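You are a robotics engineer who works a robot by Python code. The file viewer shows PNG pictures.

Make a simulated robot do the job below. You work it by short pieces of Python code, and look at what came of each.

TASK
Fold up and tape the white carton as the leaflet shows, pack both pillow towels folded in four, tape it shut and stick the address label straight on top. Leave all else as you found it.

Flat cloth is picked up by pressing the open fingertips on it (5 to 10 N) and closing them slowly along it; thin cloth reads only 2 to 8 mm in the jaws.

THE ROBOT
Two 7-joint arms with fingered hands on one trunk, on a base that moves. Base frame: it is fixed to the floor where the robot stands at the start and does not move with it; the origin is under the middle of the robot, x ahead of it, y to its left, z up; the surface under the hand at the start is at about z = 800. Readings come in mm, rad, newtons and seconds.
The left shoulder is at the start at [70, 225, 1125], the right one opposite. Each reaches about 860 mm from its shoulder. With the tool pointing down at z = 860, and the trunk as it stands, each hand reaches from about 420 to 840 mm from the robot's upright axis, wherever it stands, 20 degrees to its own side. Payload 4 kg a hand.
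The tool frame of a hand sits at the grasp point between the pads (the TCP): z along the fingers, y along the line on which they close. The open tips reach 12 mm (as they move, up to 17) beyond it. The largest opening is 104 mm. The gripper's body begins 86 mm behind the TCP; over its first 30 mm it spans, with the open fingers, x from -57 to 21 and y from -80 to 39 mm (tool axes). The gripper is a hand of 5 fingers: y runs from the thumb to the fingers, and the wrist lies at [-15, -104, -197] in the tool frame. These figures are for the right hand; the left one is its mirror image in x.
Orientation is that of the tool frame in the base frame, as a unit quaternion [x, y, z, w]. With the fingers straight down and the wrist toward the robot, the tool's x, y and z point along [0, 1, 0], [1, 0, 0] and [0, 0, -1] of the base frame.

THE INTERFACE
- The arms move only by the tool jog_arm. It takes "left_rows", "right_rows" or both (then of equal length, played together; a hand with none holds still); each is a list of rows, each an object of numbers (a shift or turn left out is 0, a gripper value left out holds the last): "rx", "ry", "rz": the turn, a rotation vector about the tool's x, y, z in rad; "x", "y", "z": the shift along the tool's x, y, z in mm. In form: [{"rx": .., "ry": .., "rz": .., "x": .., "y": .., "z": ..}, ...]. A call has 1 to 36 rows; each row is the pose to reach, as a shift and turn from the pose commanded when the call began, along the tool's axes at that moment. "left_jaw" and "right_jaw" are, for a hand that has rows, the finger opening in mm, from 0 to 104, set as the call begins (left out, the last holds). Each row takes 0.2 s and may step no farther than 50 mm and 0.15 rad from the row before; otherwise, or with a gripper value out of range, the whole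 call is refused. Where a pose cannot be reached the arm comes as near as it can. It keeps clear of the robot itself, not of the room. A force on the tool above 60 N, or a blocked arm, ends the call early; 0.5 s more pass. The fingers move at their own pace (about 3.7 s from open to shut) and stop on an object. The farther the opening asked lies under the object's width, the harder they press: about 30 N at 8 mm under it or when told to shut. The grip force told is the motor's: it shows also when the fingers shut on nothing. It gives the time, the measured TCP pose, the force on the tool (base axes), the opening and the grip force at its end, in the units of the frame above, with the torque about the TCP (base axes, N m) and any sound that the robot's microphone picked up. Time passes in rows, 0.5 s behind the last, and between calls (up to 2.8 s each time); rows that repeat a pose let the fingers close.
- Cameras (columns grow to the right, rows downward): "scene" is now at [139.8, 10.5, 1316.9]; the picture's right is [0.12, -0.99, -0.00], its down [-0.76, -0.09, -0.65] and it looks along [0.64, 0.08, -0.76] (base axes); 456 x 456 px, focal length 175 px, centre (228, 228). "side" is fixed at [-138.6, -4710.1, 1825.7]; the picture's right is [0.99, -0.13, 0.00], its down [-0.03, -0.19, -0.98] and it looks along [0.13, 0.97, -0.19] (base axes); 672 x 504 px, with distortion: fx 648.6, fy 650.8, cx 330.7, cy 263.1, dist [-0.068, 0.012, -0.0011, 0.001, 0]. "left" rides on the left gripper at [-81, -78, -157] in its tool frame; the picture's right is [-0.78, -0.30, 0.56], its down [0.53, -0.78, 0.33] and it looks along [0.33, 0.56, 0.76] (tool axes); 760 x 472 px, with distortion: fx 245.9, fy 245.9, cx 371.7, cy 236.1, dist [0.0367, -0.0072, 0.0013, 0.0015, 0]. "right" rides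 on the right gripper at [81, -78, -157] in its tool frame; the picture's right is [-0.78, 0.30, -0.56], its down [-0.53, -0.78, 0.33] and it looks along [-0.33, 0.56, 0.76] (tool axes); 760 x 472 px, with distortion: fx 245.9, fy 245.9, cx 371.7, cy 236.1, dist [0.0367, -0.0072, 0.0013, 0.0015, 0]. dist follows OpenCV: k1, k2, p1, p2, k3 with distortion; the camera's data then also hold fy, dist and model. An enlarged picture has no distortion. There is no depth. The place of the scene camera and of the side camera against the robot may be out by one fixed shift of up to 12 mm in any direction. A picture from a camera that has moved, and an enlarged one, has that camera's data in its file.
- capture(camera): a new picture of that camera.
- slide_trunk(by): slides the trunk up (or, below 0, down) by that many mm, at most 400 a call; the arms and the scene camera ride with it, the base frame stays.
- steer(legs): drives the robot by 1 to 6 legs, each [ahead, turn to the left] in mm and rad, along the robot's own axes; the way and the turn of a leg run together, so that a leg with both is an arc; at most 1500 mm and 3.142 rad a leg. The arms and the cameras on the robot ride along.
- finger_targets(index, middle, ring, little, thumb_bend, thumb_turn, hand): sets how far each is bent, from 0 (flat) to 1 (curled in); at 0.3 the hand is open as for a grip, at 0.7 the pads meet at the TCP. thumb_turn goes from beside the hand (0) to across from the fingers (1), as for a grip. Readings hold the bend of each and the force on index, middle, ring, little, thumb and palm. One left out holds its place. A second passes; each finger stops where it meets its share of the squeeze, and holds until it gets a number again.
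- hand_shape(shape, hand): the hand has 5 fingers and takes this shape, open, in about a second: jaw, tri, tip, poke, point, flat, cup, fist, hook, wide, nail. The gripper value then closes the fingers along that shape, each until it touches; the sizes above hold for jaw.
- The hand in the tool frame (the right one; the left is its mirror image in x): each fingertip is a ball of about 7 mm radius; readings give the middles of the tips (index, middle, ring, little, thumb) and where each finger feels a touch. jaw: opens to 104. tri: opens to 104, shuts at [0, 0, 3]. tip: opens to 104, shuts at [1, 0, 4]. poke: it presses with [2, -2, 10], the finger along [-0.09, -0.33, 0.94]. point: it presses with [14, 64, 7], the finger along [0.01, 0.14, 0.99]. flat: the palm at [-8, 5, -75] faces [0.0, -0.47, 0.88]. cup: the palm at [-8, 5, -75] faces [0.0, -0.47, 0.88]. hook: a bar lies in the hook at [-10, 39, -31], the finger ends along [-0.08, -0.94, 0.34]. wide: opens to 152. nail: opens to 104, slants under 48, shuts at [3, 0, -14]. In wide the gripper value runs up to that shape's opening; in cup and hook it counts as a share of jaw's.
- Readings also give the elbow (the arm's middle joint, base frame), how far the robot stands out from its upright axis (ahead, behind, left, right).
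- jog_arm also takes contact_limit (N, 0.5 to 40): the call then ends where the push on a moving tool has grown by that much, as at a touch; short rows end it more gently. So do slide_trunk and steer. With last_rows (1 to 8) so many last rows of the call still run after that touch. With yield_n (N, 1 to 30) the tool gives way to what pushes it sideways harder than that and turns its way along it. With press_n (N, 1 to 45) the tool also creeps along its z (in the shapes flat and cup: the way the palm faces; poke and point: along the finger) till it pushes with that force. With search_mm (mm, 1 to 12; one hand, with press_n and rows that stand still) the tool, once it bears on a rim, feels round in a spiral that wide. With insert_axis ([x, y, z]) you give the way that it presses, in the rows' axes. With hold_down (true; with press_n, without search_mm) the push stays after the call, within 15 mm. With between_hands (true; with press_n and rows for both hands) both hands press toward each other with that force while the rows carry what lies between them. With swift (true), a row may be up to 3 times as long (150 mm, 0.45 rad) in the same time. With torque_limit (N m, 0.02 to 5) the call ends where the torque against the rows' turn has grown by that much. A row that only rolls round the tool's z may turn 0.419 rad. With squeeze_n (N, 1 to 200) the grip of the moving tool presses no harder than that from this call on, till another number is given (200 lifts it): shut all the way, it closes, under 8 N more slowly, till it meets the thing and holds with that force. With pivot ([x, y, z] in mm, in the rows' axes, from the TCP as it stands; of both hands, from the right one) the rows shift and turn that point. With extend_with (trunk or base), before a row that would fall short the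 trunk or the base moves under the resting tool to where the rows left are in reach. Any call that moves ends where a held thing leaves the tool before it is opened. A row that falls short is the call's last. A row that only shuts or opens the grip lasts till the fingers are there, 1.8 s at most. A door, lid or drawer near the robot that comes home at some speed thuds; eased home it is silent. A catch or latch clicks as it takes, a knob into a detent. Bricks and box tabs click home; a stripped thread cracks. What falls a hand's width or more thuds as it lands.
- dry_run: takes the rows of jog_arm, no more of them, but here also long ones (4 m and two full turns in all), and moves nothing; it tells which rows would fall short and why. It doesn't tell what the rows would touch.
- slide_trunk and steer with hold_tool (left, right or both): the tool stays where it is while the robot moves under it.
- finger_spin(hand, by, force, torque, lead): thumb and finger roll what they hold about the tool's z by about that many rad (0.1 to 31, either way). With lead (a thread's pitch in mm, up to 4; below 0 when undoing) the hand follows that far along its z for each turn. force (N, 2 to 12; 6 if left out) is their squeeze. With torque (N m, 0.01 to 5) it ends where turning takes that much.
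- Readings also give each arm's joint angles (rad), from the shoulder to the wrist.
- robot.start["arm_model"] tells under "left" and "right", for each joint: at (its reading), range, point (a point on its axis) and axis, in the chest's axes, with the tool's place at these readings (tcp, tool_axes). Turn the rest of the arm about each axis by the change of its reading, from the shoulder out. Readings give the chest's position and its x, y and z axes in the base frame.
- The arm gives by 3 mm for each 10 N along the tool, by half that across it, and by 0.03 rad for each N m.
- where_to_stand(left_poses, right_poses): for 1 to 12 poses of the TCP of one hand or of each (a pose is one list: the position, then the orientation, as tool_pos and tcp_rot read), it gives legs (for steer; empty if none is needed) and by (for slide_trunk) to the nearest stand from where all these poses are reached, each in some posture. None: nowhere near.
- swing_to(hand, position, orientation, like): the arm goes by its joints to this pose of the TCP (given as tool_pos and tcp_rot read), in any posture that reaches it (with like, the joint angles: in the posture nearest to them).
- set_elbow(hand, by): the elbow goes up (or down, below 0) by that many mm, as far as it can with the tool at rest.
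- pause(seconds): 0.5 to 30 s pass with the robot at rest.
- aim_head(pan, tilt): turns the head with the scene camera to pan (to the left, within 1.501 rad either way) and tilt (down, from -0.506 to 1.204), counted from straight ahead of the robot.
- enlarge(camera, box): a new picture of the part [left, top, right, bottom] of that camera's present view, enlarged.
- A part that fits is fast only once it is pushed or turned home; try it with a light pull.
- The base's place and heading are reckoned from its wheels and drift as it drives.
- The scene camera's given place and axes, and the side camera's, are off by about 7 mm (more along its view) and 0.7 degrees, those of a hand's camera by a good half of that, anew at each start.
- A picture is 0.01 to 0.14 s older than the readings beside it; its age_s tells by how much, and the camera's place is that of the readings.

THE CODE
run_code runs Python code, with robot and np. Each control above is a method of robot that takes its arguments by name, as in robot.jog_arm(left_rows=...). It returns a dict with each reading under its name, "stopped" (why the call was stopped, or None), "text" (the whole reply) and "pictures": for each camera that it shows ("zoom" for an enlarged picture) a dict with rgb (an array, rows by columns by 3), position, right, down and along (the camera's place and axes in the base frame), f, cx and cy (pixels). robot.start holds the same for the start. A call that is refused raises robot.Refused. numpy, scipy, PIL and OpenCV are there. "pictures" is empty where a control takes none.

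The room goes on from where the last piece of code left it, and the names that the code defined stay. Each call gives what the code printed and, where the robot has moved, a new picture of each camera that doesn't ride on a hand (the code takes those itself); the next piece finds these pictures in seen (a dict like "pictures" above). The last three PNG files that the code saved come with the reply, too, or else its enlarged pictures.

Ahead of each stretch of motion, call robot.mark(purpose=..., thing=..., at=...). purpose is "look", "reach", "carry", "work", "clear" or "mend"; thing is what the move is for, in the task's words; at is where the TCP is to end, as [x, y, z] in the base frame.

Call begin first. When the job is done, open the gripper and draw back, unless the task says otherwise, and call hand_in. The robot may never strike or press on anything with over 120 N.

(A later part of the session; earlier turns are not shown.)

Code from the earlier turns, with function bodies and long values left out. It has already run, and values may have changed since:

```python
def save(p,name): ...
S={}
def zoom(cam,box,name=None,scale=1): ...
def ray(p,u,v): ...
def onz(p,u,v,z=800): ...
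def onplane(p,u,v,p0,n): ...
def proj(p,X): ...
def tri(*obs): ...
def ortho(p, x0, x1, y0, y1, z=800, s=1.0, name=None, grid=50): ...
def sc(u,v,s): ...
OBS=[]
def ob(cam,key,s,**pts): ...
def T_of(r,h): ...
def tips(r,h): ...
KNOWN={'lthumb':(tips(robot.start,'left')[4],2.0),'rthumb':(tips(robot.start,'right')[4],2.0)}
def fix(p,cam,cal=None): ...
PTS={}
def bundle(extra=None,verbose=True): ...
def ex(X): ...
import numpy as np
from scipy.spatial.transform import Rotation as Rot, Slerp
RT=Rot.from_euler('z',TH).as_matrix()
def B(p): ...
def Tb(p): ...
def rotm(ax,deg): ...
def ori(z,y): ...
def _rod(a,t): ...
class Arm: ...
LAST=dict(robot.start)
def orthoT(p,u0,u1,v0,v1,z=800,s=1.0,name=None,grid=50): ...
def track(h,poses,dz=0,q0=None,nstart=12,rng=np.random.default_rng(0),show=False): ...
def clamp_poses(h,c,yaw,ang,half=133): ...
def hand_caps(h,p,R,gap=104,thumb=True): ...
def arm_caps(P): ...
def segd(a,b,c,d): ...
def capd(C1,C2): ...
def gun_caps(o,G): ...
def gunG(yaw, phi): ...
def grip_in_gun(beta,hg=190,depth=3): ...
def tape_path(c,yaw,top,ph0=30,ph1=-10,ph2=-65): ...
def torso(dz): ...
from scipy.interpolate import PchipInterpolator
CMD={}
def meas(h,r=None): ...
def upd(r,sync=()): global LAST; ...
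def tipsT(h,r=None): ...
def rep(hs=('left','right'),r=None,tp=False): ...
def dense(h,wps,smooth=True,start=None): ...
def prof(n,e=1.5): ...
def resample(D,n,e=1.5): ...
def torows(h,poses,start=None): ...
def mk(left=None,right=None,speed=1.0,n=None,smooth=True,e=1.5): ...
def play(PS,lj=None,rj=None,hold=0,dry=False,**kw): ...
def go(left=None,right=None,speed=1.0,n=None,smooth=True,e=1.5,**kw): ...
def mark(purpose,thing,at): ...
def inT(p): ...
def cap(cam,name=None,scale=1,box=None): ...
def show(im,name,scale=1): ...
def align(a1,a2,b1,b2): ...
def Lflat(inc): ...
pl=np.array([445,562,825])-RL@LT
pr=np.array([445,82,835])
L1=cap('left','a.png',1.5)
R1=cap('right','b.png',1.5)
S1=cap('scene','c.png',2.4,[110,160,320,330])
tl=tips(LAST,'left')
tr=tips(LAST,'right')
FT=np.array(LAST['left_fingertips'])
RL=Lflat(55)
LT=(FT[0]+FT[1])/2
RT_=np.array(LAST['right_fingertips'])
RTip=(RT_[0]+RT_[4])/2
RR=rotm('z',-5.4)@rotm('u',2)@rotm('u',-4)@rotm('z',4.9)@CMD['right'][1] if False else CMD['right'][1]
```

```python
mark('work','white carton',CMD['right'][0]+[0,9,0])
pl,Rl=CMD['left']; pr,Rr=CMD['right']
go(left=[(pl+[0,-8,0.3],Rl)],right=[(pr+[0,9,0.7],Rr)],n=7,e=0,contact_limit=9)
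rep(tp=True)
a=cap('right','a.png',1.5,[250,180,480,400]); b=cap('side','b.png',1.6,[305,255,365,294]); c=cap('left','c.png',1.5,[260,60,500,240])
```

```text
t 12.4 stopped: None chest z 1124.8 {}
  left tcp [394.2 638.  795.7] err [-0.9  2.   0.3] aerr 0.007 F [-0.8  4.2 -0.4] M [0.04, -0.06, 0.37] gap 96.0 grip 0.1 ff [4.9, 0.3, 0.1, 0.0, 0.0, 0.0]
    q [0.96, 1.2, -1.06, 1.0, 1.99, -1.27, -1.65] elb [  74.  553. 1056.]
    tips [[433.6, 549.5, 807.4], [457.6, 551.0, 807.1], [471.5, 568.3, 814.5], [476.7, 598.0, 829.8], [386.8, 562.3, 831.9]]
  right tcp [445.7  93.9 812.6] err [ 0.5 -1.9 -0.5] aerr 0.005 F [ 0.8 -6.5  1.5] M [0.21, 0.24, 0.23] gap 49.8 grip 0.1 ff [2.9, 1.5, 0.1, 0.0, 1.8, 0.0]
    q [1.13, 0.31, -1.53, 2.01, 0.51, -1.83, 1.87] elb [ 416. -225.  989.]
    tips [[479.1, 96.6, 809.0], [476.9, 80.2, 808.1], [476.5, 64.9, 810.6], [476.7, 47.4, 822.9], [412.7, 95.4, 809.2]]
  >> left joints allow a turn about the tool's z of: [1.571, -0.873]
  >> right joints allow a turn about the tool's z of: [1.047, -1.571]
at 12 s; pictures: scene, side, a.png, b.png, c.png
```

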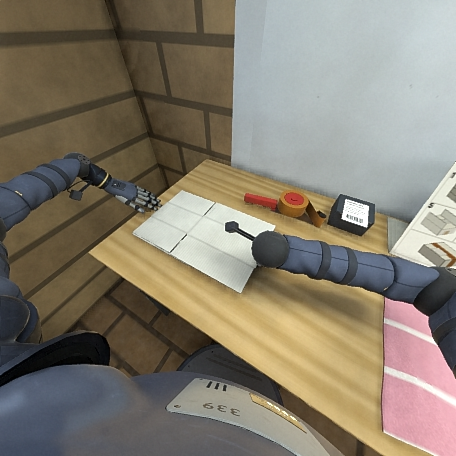

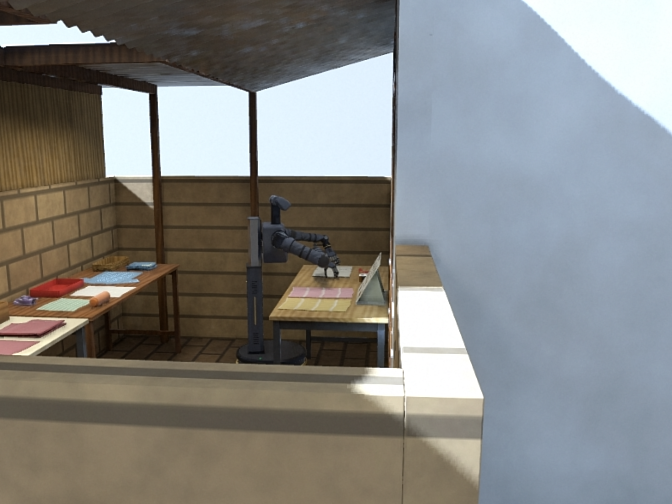

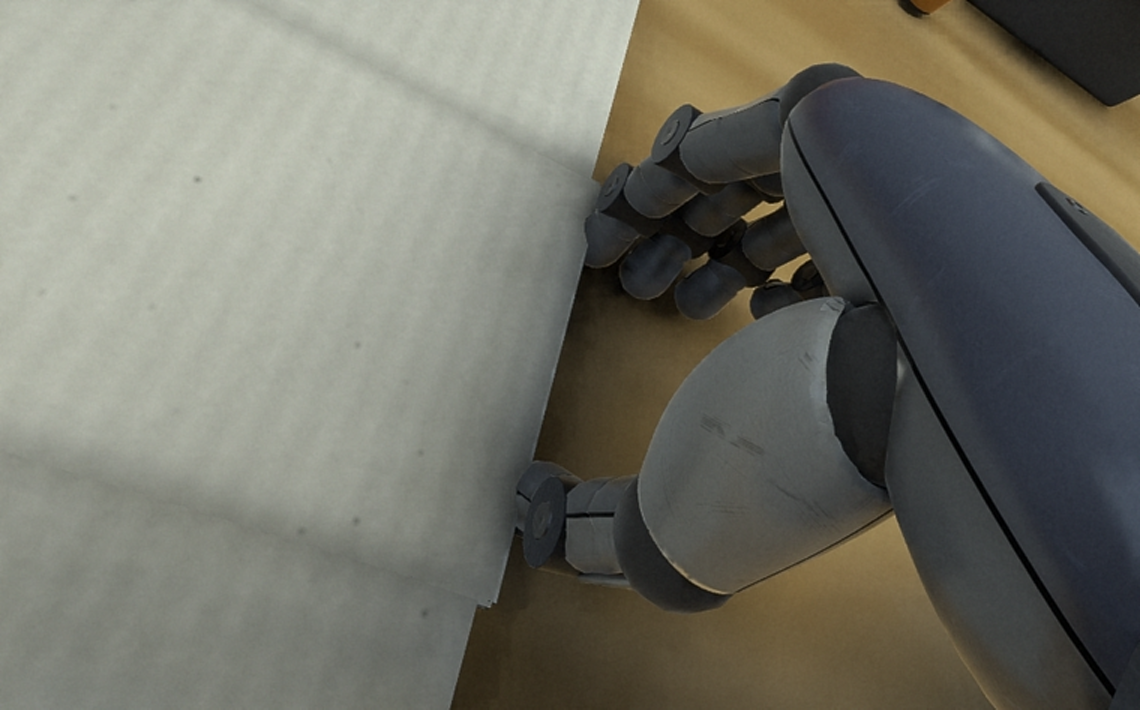

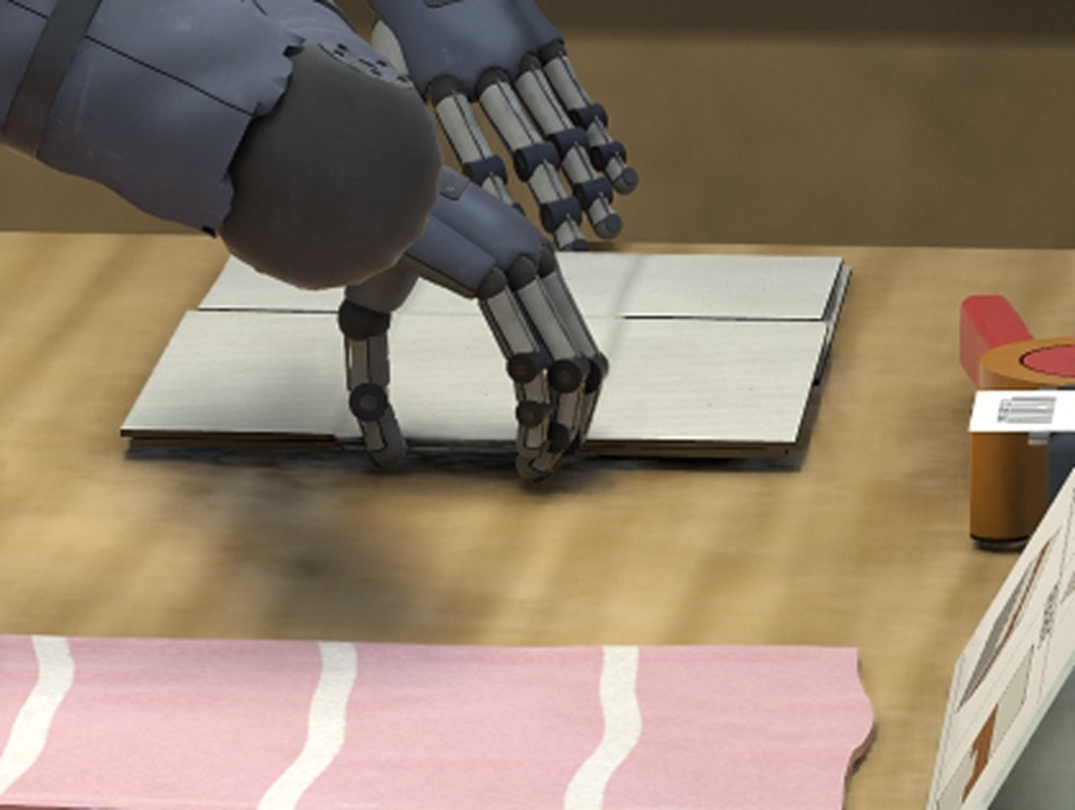

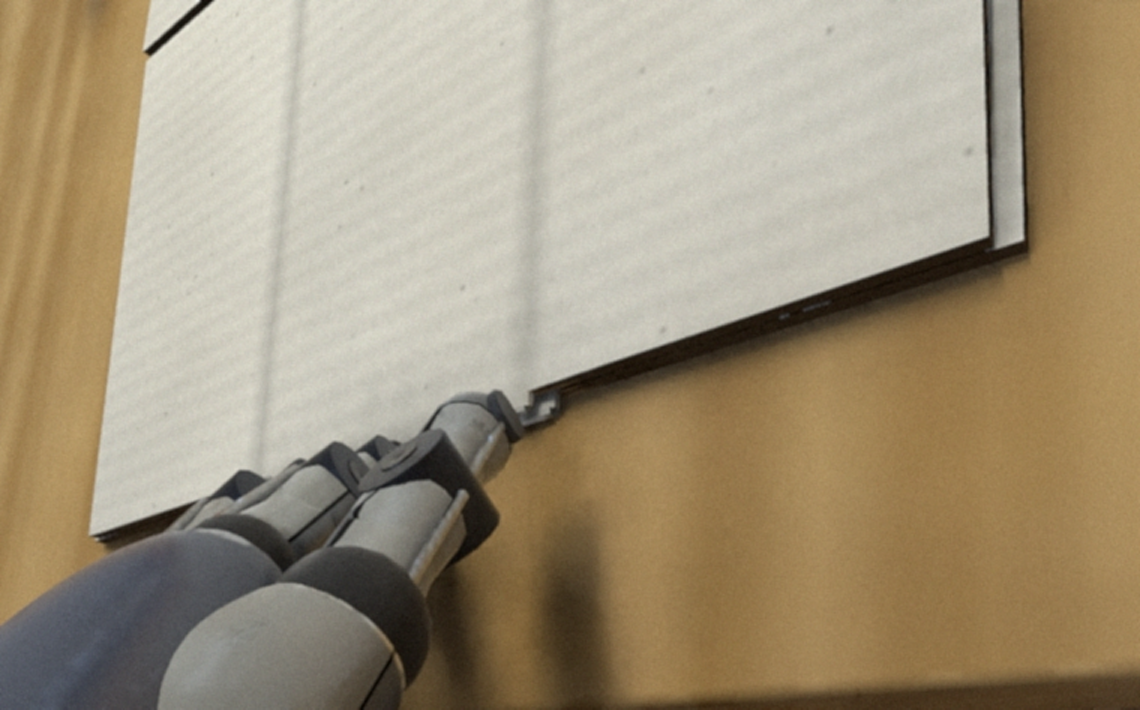

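```python
PR0=CMD['right'][0].copy(); PL0=CMD['left'][0].copy()
def arcR(th,dr=1.5,r0=181,th0=2.4):
    t=np.radians(th); t0=np.radians(th0); r=r0-dr
    return PR0+np.array([0,-r*np.cos(t)+r0*np.cos(t0),r*np.sin(t)-r0*np.sin(t0)])
mark('work','white carton',arcR(25))
go(right=[(arcR(t),Rr) for t in [4,8,12,16,20,25]],n=10,contact_limit=20)
rep(tp=True)
b=cap('side','b.png',1.6,[305,245,365,294]); c=cap('scene','c.png',2.4,[110,160,320,330]); a=cap('right','a.png',1.5)
```

```text
t 16.0 stopped: None chest z 1125.3 {}
  left tcp [393.8 640.9 796.5] err [-1.3  4.9  1.1] aerr 0.019 F [-2.6 12.   0.4] M [-0.25, -0.39, 0.58] gap 96.0 grip 0.0 ff [12.3, 2.4, 0.1, 0.1, 0.1, 0.0]
    q [0.96, 1.2, -1.06, 1.0, 1.99, -1.26, -1.65] elb [  73.  554. 1056.]
    tips [[433.0, 549.9, 810.6], [456.8, 553.9, 804.6], [471.8, 572.1, 815.5], [476.6, 601.8, 830.8], [387.2, 565.0, 832.7]]
  right tcp [445.9 109.5 880.7] err [ 0.7 -4.5 -0.7] aerr 0.010 F [  2.1 -12.3   2.7] M [0.06, 0.51, 0.11] gap 50.0 grip 0.1 ff [5.7, 0.0, 0.1, 0.0, 6.0, 0.0]
    q [1.36, 0.26, -1.53, 2.02, 0.75, -1.86, 1.96] elb [ 439. -202. 1058.]
    tips [[479.0, 112.2, 877.0], [477.0, 95.7, 876.1], [476.5, 80.4, 878.5], [476.6, 62.8, 890.8], [412.4, 112.4, 877.2]]
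  >> right joints allow a turn about the tool's z of: [1.047, -4.712]
at 16 s; pictures: scene, side, b.png, c.png, a.png
```

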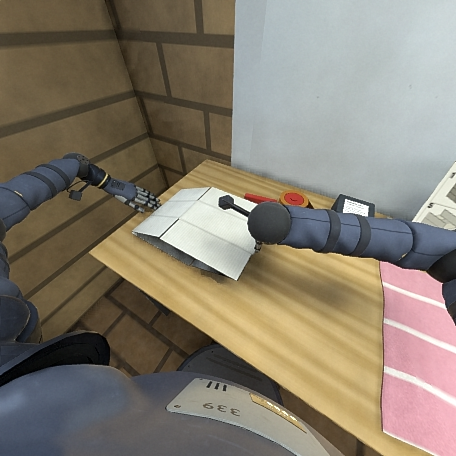

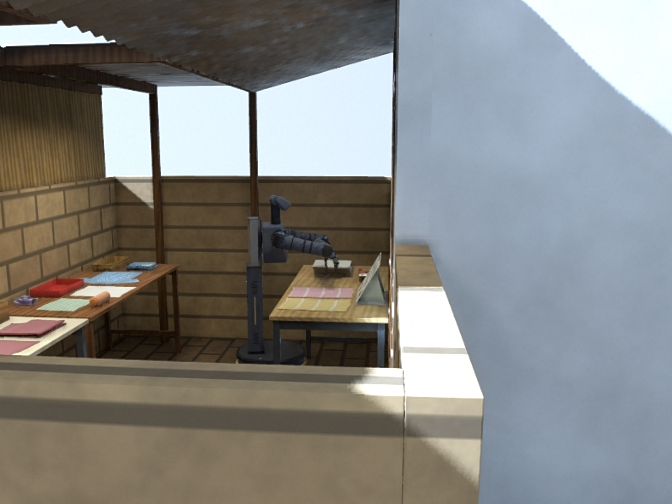

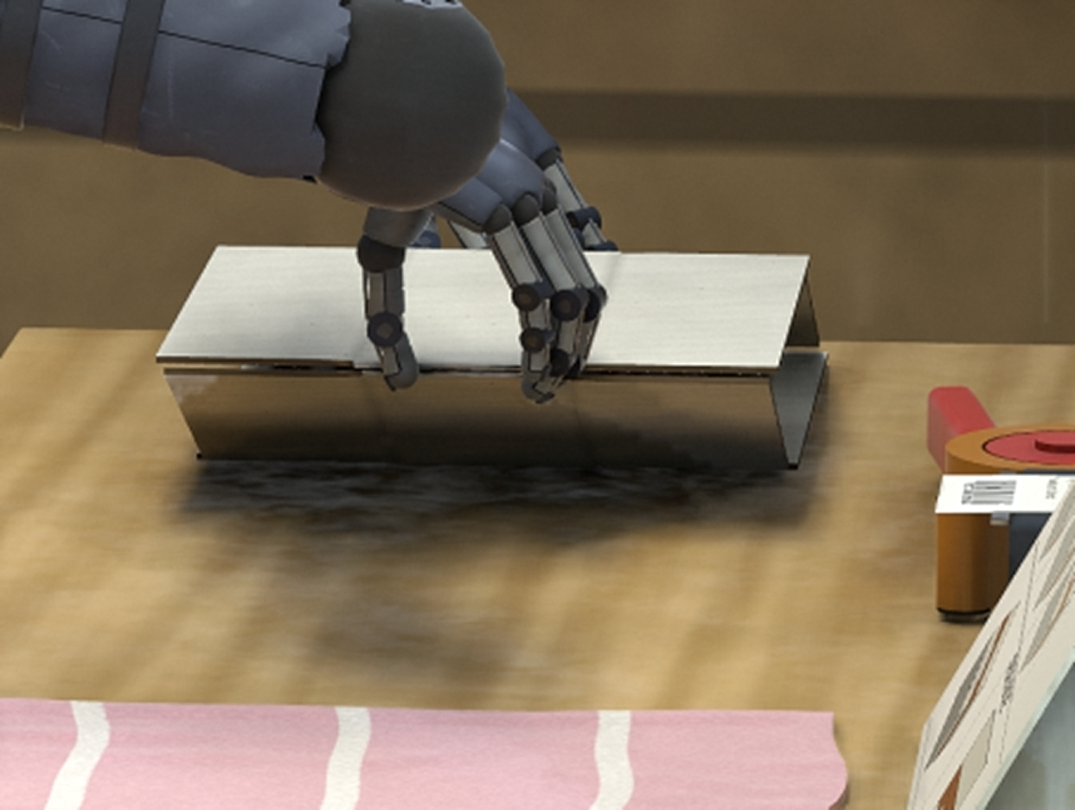

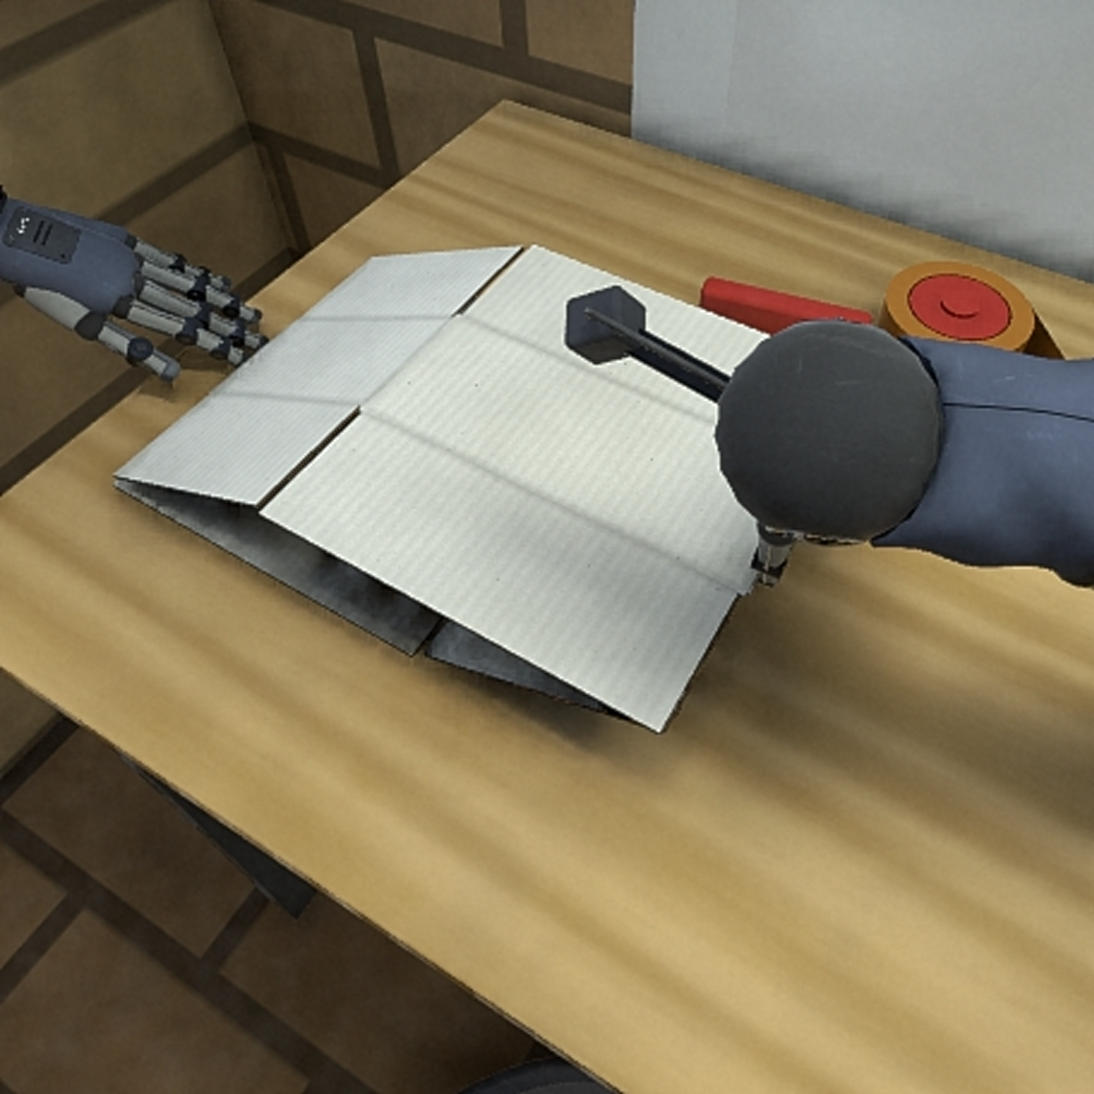

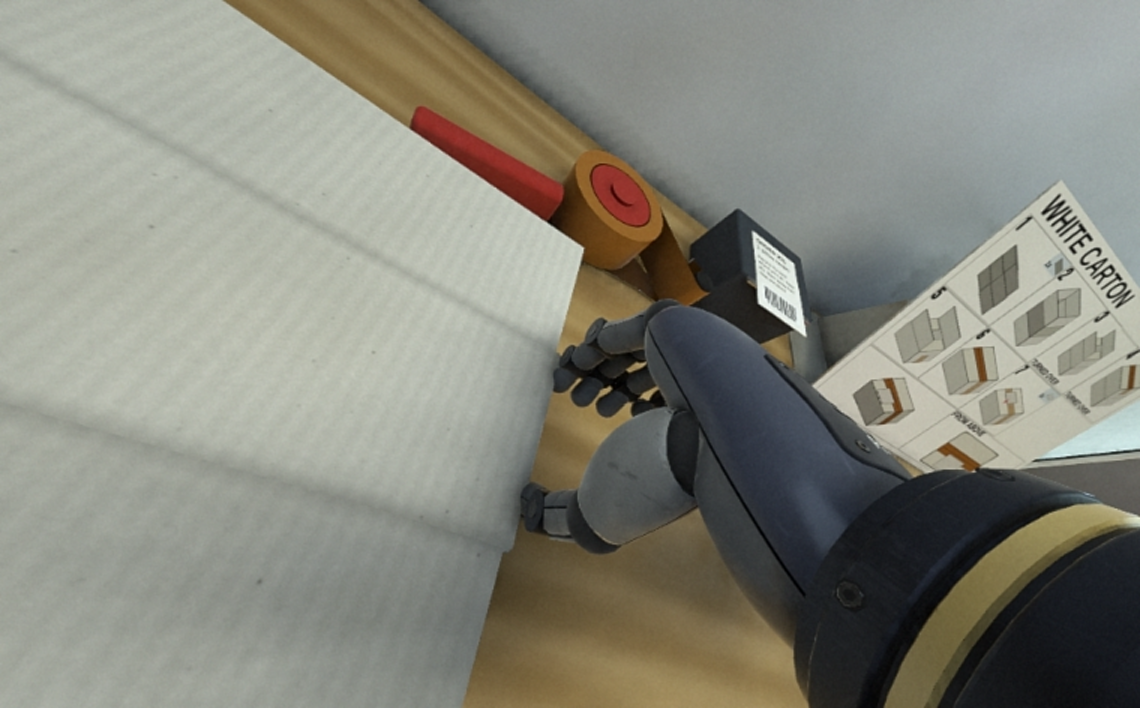

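```python
def ballR(th):
    t=np.radians(th); e=np.array([-np.cos(t),np.sin(t)]); n=np.array([-np.sin(t),-np.cos(t)])
    c=182*e+1.5*n+np.array([-7,0]); s=np.interp(th,[55,70,90],[180,170,158]); f=s*e+8.5*n
    w=np.clip((th-52)/15,0,1); return (1-w)*c+w*f
print(ballR(25)+[284,801.5], tipsT('right')[[0,4]].mean(0))
ths=np.array([32,40,48,56,64,72,80,90,98,106]); WL=[];WR=[]
Ltip0=CMD['left'][0]+CMD['left'][1]@LT
for th in ths:
    f=(th-25)/(106-25); dv=-215*(f**1.3)
    off=np.interp(th,[25,50],[4.5,0]); b=ballR(th)
    Rk=rotm('u',np.interp(th,[45,100],[0,30]))@Rr
    WR.append((np.array([445,284+dv+b[0]+off,801.5+b[1]-0.5])-Rk@RTip,Rk))
    Rk=Lflat(np.interp(th,[25,100],[55,45]))
    WL.append((Ltip0+[0,dv,np.interp(th,[25,60,100],[0,2,4])]-Rk@LT,Rk))
PS={'left':None,'right':None}
def sync(WL,WR,n,e=1.5,s=None):
    out={}
    K=len(WL or WR)
    s=np.arange(K+1.) if s is None else np.array(s,float)
    f=np.clip(prof(n,e)*s[-1],0,s[-1])
    for h,W in (('left',WL),('right',WR)):
        if not W: continue
        W=[CMD[h]]+list(W)
        P=PchipInterpolator(s,np.array([w[0] for w in W]))(f); R=Slerp(s,Rot.from_matrix(np.array([w[1] for w in W])))(f).as_matrix()
        out[h]=list(zip(P,R))
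    return out
PS=sync(WL,WR,28)
print(WR[-1][0],WL[-1][0]); print(RR@[0,0,1],WR[-1][1]@[0,0,1])
play(PS,dry=True)
```

```text
[111.4 877.1] [445.7 112.3 877.1]
[444.8 100.  956.6] [394.2 417.4 784.6]
[ 0.   0.1 -1. ] [ 0.   0.6 -0.8]
dry 28 rows: every row is in reach
left fingertips at the last pose, as now bent (base frame): [[491.0, 233.0, 813.0], [515.0, 232.0, 808.0], [534.0, 246.0, 814.0], [547.0, 276.0, 823.0], [451.0, 261.0, 832.0]]
right fingertips at the last pose, as now bent (base frame): [[489.0, 2.0, 955.0], [485.0, -11.0, 945.0], [481.0, -26.0, 939.0], [477.0, -46.0, 940.0], [425.0, 15.0, 955.0]]
at 16 s; pictures: scene, side
```

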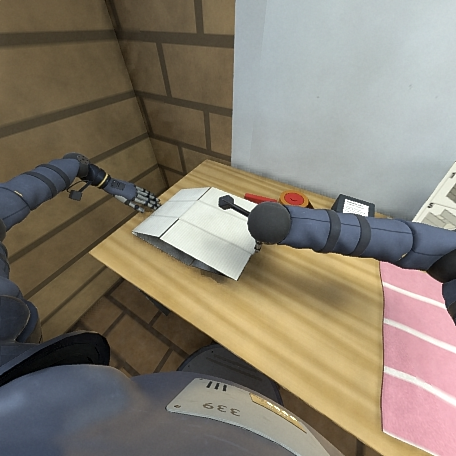

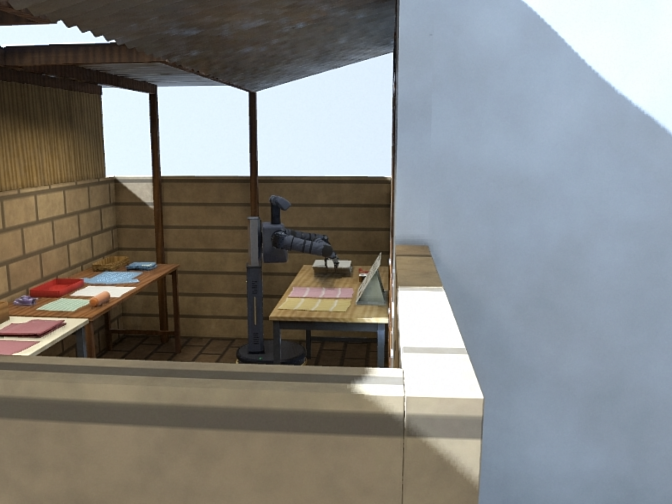

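```python
mark('work','white carton',WR[-1][0])
play(PS)
rep(tp=True)
b=cap('side','b.png',1.6,[300,235,370,294]); c=cap('scene','c.png',2.4,[130,130,340,340])
```

```text
t 22.1 stopped: None chest z 1124.9 {}
  left tcp [394.1 417.5 783. ] err [-0.1  0.  -1.6] aerr 0.007 F [-1.5  1.5 -2.4] M [0.03, -0.01, 0.03] gap 0.0 grip 0.0 ff [1.9, 0.1, 0.1, 0.1, 0.0, 0.1]
    q [0.81, 1.28, -1.11, 1.7, 1.94, -0.9, -1.12] elb [  43.  557. 1054.]
    tips [[433.8, 330.4, 810.1], [458.6, 334.1, 806.8], [471.9, 352.1, 812.5], [477.9, 382.5, 822.9], [387.5, 349.1, 831.9]]
  right tcp [445.3  99.1 955.9] err [ 0.5 -1.  -0.7] aerr 0.005 F [ 2.3 -1.8  1.1] M [-0.03, 0.6, 0.28] gap 50.0 grip 0.1 ff [0.1, 0.0, 0.1, 0.0, 1.3, 0.1]
    q [1.48, 0.6, -1.51, 2.32, 0.72, -1.44, 2.24] elb [ 426. -313. 1099.]
    tips [[478.4, 103.3, 954.2], [476.5, 89.5, 945.1], [476.1, 75.0, 939.5], [476.3, 53.7, 941.3], [411.9, 103.2, 954.2]]
  >> left joints allow a turn about the tool's z of: [2.443, -0.524]
  >> right joints allow a turn about the tool's z of: [1.047, -6.283]
at 23 s; pictures: scene, side, b.png, c.png
```

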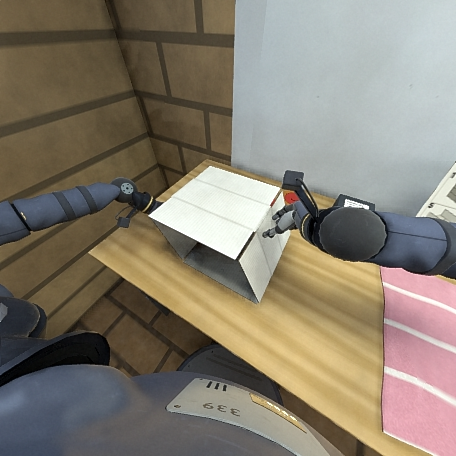

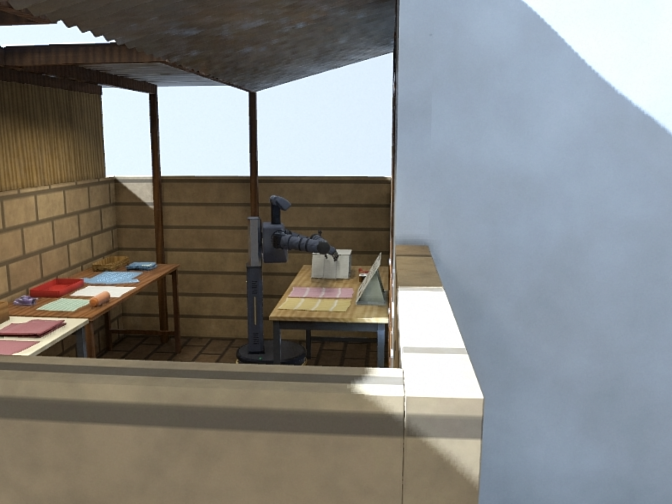

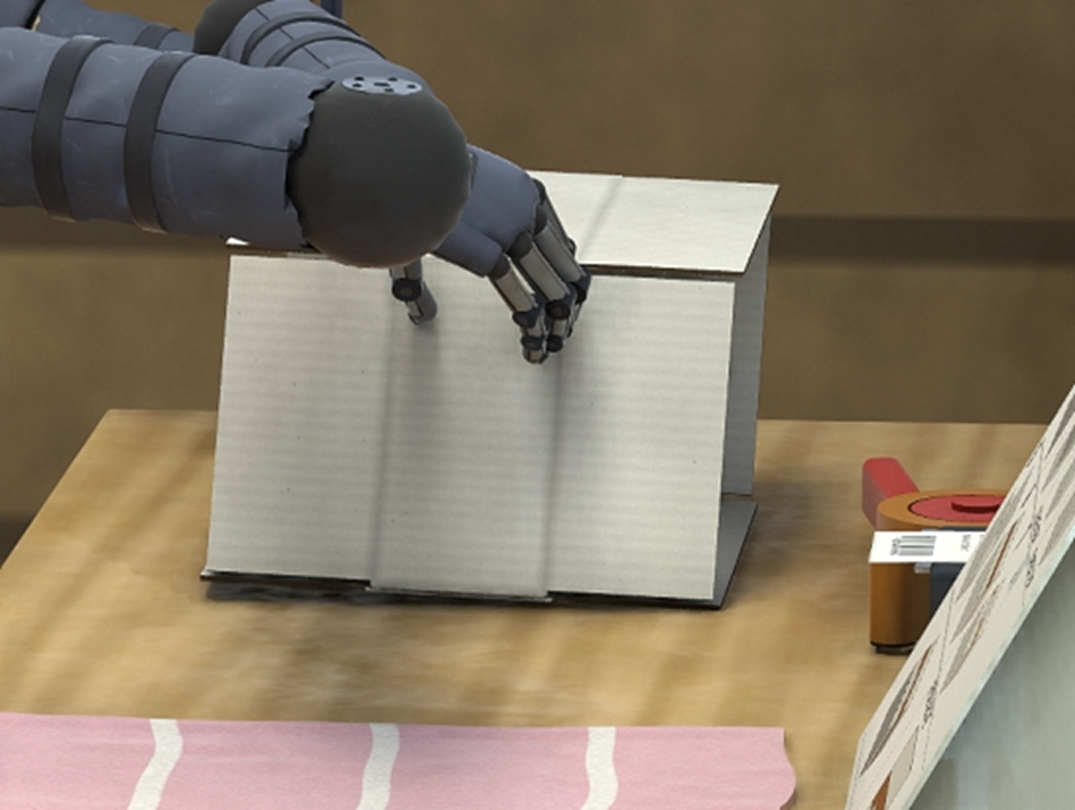

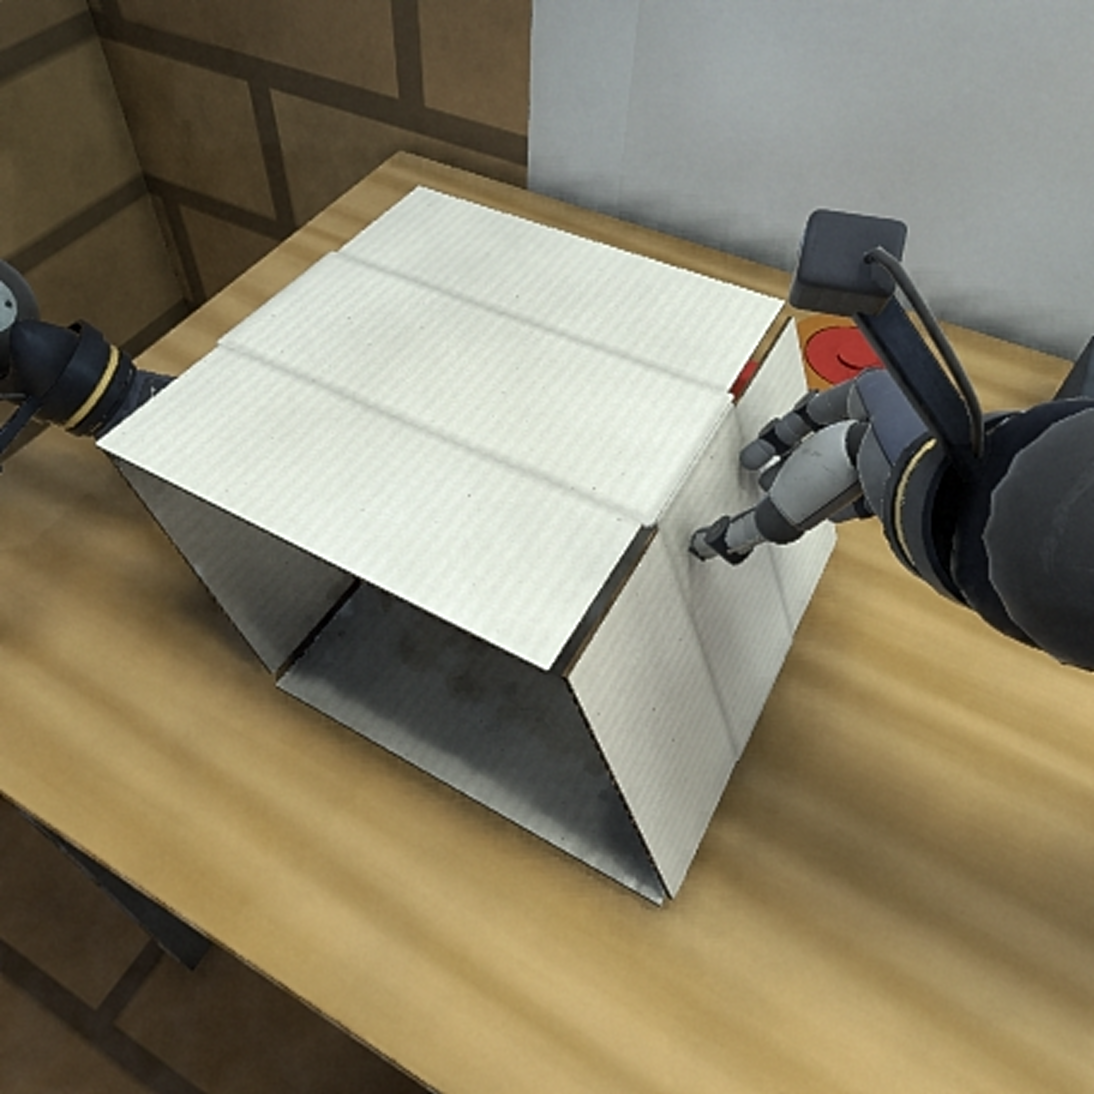

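```python
def ballW(th,s,pv):
    t=np.radians(th); return np.array([pv,801.5])+s*np.array([-np.cos(t),np.sin(t)])+8.5*np.array([-np.sin(t),-np.cos(t)])
PV=66
Rk=rotm('u',45)@Rr
b=ballW(88,155,PV)
mark('work','white carton',[445,b[0],b[1]])
go(right=[(np.array([445,b[0],b[1]])-Rk@RTip,Rk)],n=6)
rep(tp=True)
b=cap('side','b.png',1.6,[300,235,370,294]); c=cap('scene','c.png',2.4,[130,130,340,340])
```

```text
t 24.7 stopped: None chest z 1124.9 {}
  left tcp [393.9 417.3 783.6] err [-0.3 -0.1 -1. ] aerr 0.003 F [-1.3 -0.2 -1.8] M [-0.08, -0.07, -0.06] gap 0.0 grip 0.2 ff [0.0, 0.0, 0.1, 0.0, 0.0, 0.1]
    q [0.81, 1.28, -1.1, 1.7, 1.95, -0.9, -1.12] elb [  43.  557. 1054.]
    tips [[431.4, 331.4, 808.6], [458.1, 333.9, 807.9], [471.5, 351.9, 813.6], [478.7, 382.8, 825.6], [387.0, 349.1, 832.6]]
  right tcp [445.1  47.  955.5] err [ 0.2 -0.6 -0.8] aerr 0.008 F [ 3.2 -1.6  0.9] M [0.05, 0.37, 0.27] gap 50.7 grip 0.0 ff [0.0, 0.0, 0.0, 0.0, 0.6, 0.1]
    q [1.29, 0.95, -1.47, 2.48, 0.49, -1.12, 2.31] elb [ 365. -414. 1068.]
    tips [[477.4, 50.4, 954.6], [476.2, 40.4, 942.6], [475.8, 28.0, 933.4], [475.9, 6.9, 929.5], [411.4, 51.1, 954.8]]
  >> right joints allow a turn about the tool's z of: [1.222, -6.283]
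at 25 s; pictures: scene, side, b.png, c.png
```

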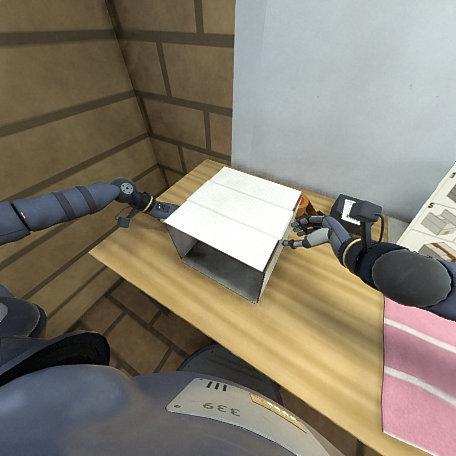

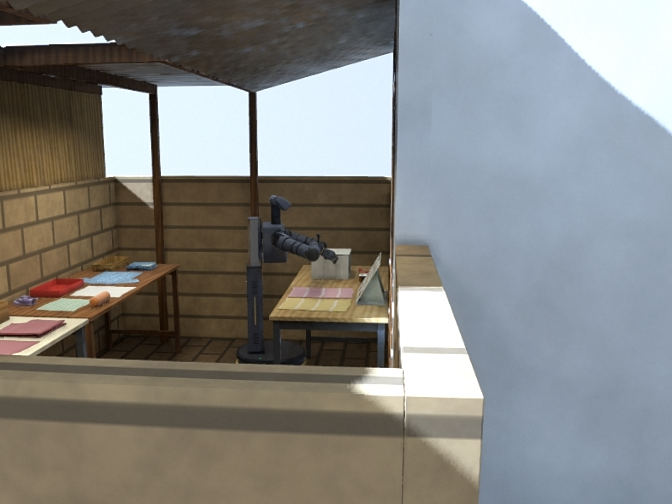

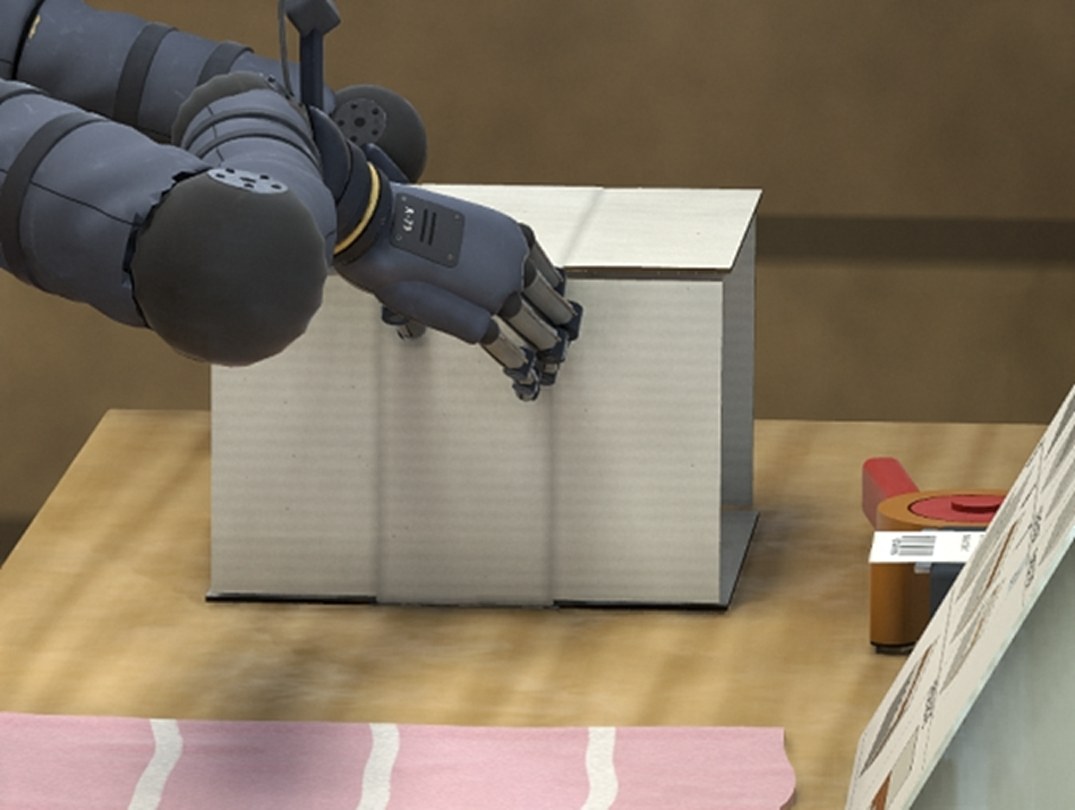

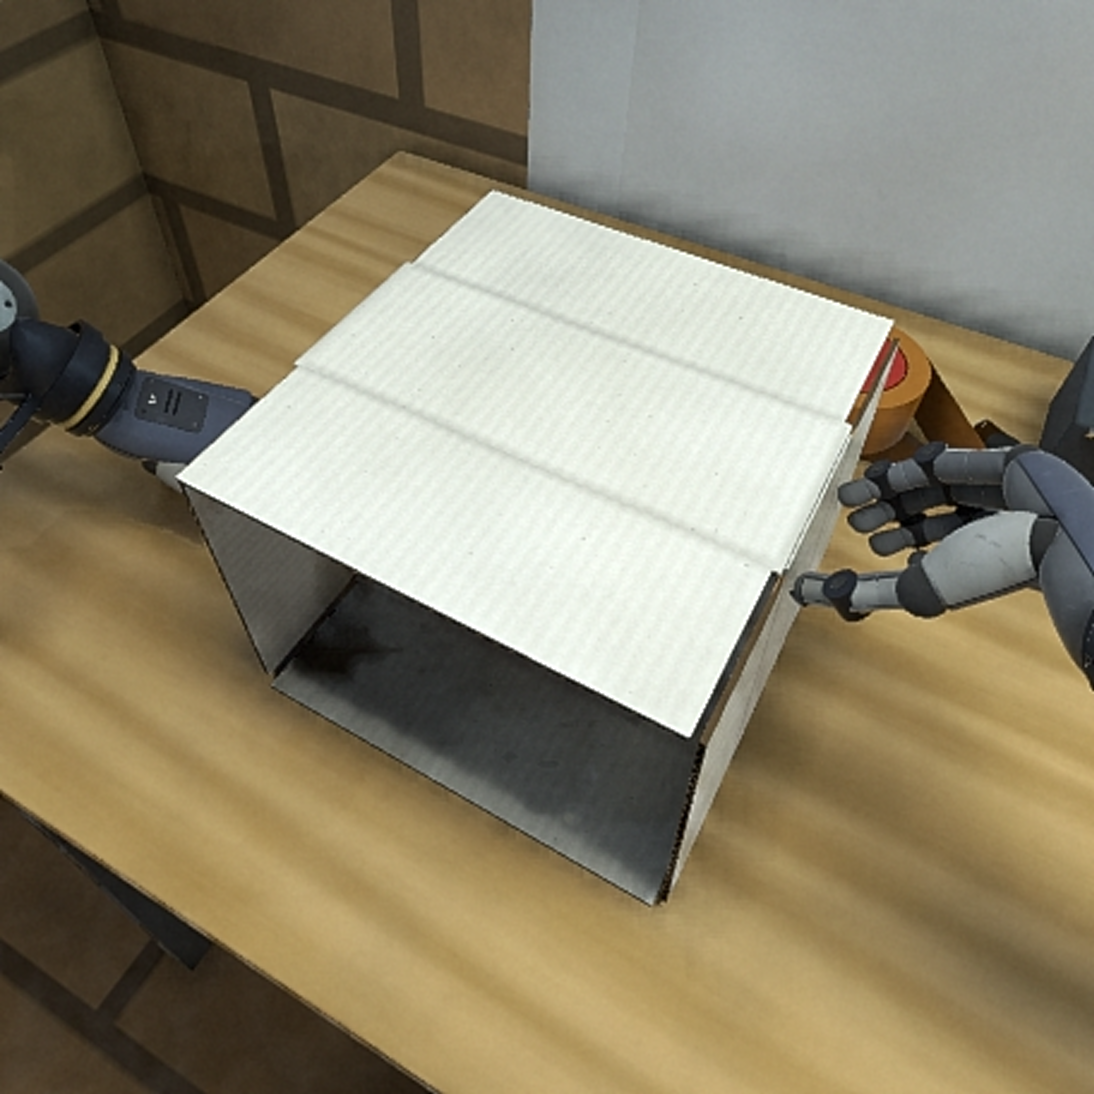

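```python
for n,(u,v),z in [('tNL',(177,477),983),('tNR',(690,736),983),('tFL',(494,190),983),('tFR',(893,320),983),('bNL',(272,686),803),('bNR',(655,905),803),('wNR',(783,571),983),('wFR',(851,426),983),('wNL',(294,364),983),('wFL',(409,263),983)]:
    print(n,onz(c,u/2.4,v/2.4,z))
print(tri((c,893/2.4,320/2.4),(b,732/1.6,270/1.6)),tri((c,494/2.4,190/2.4),(b,762/1.6,190/1.6)),tri((c,655/2.4,905/2.4),(b,206/1.6,597/1.6)))
```

```text
tNL [306.1 326.8 983. ]
tNR [303.3  71.3 983. ]
tFL [592.1 323.5 983. ]
tFR [589.2  68.5 983. ]
bNL [304.1 313.  803. ]
bNR [302.  59. 803.]
wNR [394.3  65.8 983. ]
wFR [496.   65.2 983. ]
wNL [395.6 329.2 983. ]
wFL [499.3 326.8 983. ]
(array([585.2,  68.3, 985.5]), [0.2, 0.2]) (array([587.7, 320.9, 986.2]), [0.2, 0.2]) (array([302. ,  59. , 802.4]), [0.2, 0.2])
at 25 s; pictures: none, as the robot has not moved
```

```python
def clampT(h,c,ang,half,yaw=0,delta=0):
    s=1 if h=='left' else -1
    Rz=rotm('z',yaw); R0=ori([0,-s,0],[1,0,0])
    R=Rz@rotm('v',ang)@R0
    return np.array(c,float)+Rz@np.array([0,s*(half+11),0]), R
def toB(ps): return [(B(p),RT@R) for p,R in ps]
def upright_path(c0,c1,yaw1=0,half=131,N=10):
    W={'left':[],'right':[]}
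    for t in np.linspace(0,1,N+1):
        a=90*t; al=np.radians(a)
        c=(1-t)*np.array(c0,float)+t*np.array(c1,float); c[2]=800+141.5*np.sin(al)+92.5*np.cos(al)+16*np.sin(np.pi*t)**0.6+6*t
        for h in W: W[h].append(clampT(h,c,a,half,yaw1*t))
    return W
for dz in [0,100]:
  W=upright_path([445,186,893],[430,120,942],0)
  for h in W:
    print(dz,h); Q,E,PP,m=track(h,toB(W[h][::2]),dz,q0=np.array(LAST[h+'_joint angles']),show=True)
```

```text
0 left
[0.29, 0.97, -0.51, 1.49, 2.7, -0.93, -0.22] 0.2 elb [142. 491. 943.] wr [442. 443. 877.]
[0.34, 1.11, -0.49, 1.71, 2.48, -0.83, 0.37] 0.1 elb [139. 516. 984.] wr [437. 431. 963.]
[0.53, 1.19, -0.59, 1.8, 2.3, -0.89, 0.9] 0.0 elb [ 152.  527. 1017.] wr [ 442.  416. 1025.]
[0.71, 1.17, -0.68, 1.81, 2.18, -1.07, 1.33] 0.0 elb [ 173.  524. 1029.] wr [ 455.  400. 1064.]
[0.83, 1.1, -0.76, 1.76, 2.13, -1.26, 1.65] 0.0 elb [ 199.  513. 1026.] wr [ 476.  382. 1074.]
[0.89, 1.01, -0.86, 1.67, 2.12, -1.42, 1.86] 0.0 elb [ 223.  497. 1017.] wr [ 501.  363. 1052.]
0 right
[-0.02, 0.74, -0.61, 2.15, -0.4, -0.12, 2.54] 0.0 elb [  80. -439.  873.] wr [ 301. -221.  878.]
[0.18, 0.96, -0.69, 2.37, 0.14, -0.43, 2.53] 0.0 elb [ 121. -488.  931.] wr [ 296. -233.  963.]
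[0.33, 1.07, -0.64, 2.46, 0.65, -0.63, 2.54] 0.1 elb [ 141. -508.  970.] wr [ 301. -248. 1025.]
[0.44, 1.12, -0.57, 2.45, 1.1, -0.76, 2.56] 0.1 elb [ 149. -518.  994.] wr [ 315. -264. 1064.]
[0.49, 1.16, -0.56, 2.38, 1.45, -0.85, 2.56] 0.0 elb [ 151. -523. 1008.] wr [ 335. -282. 1074.]
[0.48, 1.17, -0.6, 2.26, 1.73, -0.93, 2.53] 0.0 elb [ 149. -524. 1009.] wr [ 360. -301. 1052.]
100 left
[0.3, 0.79, -0.57, 1.18, 2.68, -1.09, -0.42] 0.2 elb [ 158.  452. 1001.] wr [442. 443. 877.]
[0.27, 0.94, -0.51, 1.5, 2.45, -0.9, 0.15] 0.1 elb [ 140.  486. 1034.] wr [437. 431. 963.]
[0.37, 1.05, -0.59, 1.65, 2.27, -0.88, 0.68] 0.0 elb [ 148.  506. 1070.] wr [ 442.  416. 1025.]
[0.53, 1.08, -0.7, 1.7, 2.14, -1.0, 1.12] 0.0 elb [ 167.  511. 1089.] wr [ 455.  400. 1064.]
[0.65, 1.04, -0.79, 1.66, 2.06, -1.17, 1.45] 0.0 elb [ 190.  502. 1090.] wr [ 476.  382. 1074.]
[0.72, 0.94, -0.89, 1.55, 2.04, -1.34, 1.67] 0.0 elb [ 216.  483. 1079.] wr [ 501.  363. 1052.]
100 right
[-0.19, 0.47, -0.44, 1.85, -0.76, 0.22, 2.65] 0.1 elb [  32. -366.  929.] wr [ 301. -221.  878.]
[0.01, 0.84, -0.71, 2.13, -0.13, -0.19, 2.58] 0.0 elb [  87. -461.  994.] wr [ 296. -233.  963.]
[0.16, 1.0, -0.76, 2.27, 0.39, -0.39, 2.53] 0.0 elb [ 115. -496. 1041.] wr [ 301. -248. 1025.]
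[0.29, 1.11, -0.78, 2.31, 0.87, -0.51, 2.49] 0.0 elb [ 130. -514. 1076.] wr [ 315. -264. 1064.]
[0.41, 1.16, -0.83, 2.26, 1.32, -0.59, 2.41] 0.0 elb [ 140. -522. 1098.] wr [ 335. -282. 1074.]
[0.45, 1.15, -0.88, 2.13, 1.69, -0.71, 2.3] 0.0 elb [ 145. -520. 1097.] wr [ 360. -301. 1052.]
at 25 s; pictures: none, as the robot has not moved
```

```python
Rk=CMD['right'][1]
def ballQ(th,s=153): 
    t=np.radians(th); return np.array([445,54,801.5])+s*np.array([0,-np.cos(t),np.sin(t)])+11*np.array([0,-np.sin(t),-np.cos(t)])
print(ballQ(93),tipsT('right')[4])
mark('work','white carton',ballQ(120))
Rk2=rotm('u',35)@Rr
go(right=[(ballQ(105)+[0,3,0]-Rk@RTip,Rk),(ballQ(119)+[0,6,-1]-Rk2@RTip,Rk2)],n=7)
rep(tp=True)
c=cap('scene','c.png',2.4,[130,130,340,340]); b=cap('side','b.png',1.6,[300,235,370,294])
```

```text
[445.   51.  954.9] [411.4  51.1 954.8]
t 26.7 stopped: None chest z 1125.0 {}
  left tcp [394.1 417.7 783.2] err [-0.1  0.2 -1.4] aerr 0.007 F [-1.5  1.2 -1.5] M [0.11, -0.03, 0.05] gap 96.0 grip 0.1 ff [1.9, 0.0, 0.0, 0.0, 0.0, 0.1]
    q [0.81, 1.28, -1.11, 1.7, 1.94, -0.9, -1.12] elb [  43.  557. 1054.]
    tips [[433.8, 329.8, 817.8], [458.5, 334.3, 807.0], [471.8, 352.3, 812.7], [479.0, 383.1, 824.8], [387.4, 349.3, 832.1]]
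  right tcp [445.4 119.3 939.6] err [ 0.6 -0.8 -1. ] aerr 0.006 F [ 1.8 -2.6  1.1] M [-0.01, 0.3, 0.0] gap 50.0 grip 0.2 ff [0.1, 0.1, 0.0, 0.0, 1.2, 0.0]
    q [1.37, 0.58, -1.52, 2.3, 0.57, -1.4, 2.29] elb [ 425. -306. 1069.]
    tips [[477.8, 124.1, 938.8], [476.6, 110.7, 928.1], [476.2, 96.8, 921.2], [476.3, 75.4, 921.1], [412.8, 124.1, 938.4]]
  >> right joints allow a turn about the tool's z of: [1.222, -6.283]
at 27 s; pictures: scene, side, c.png, b.png
```

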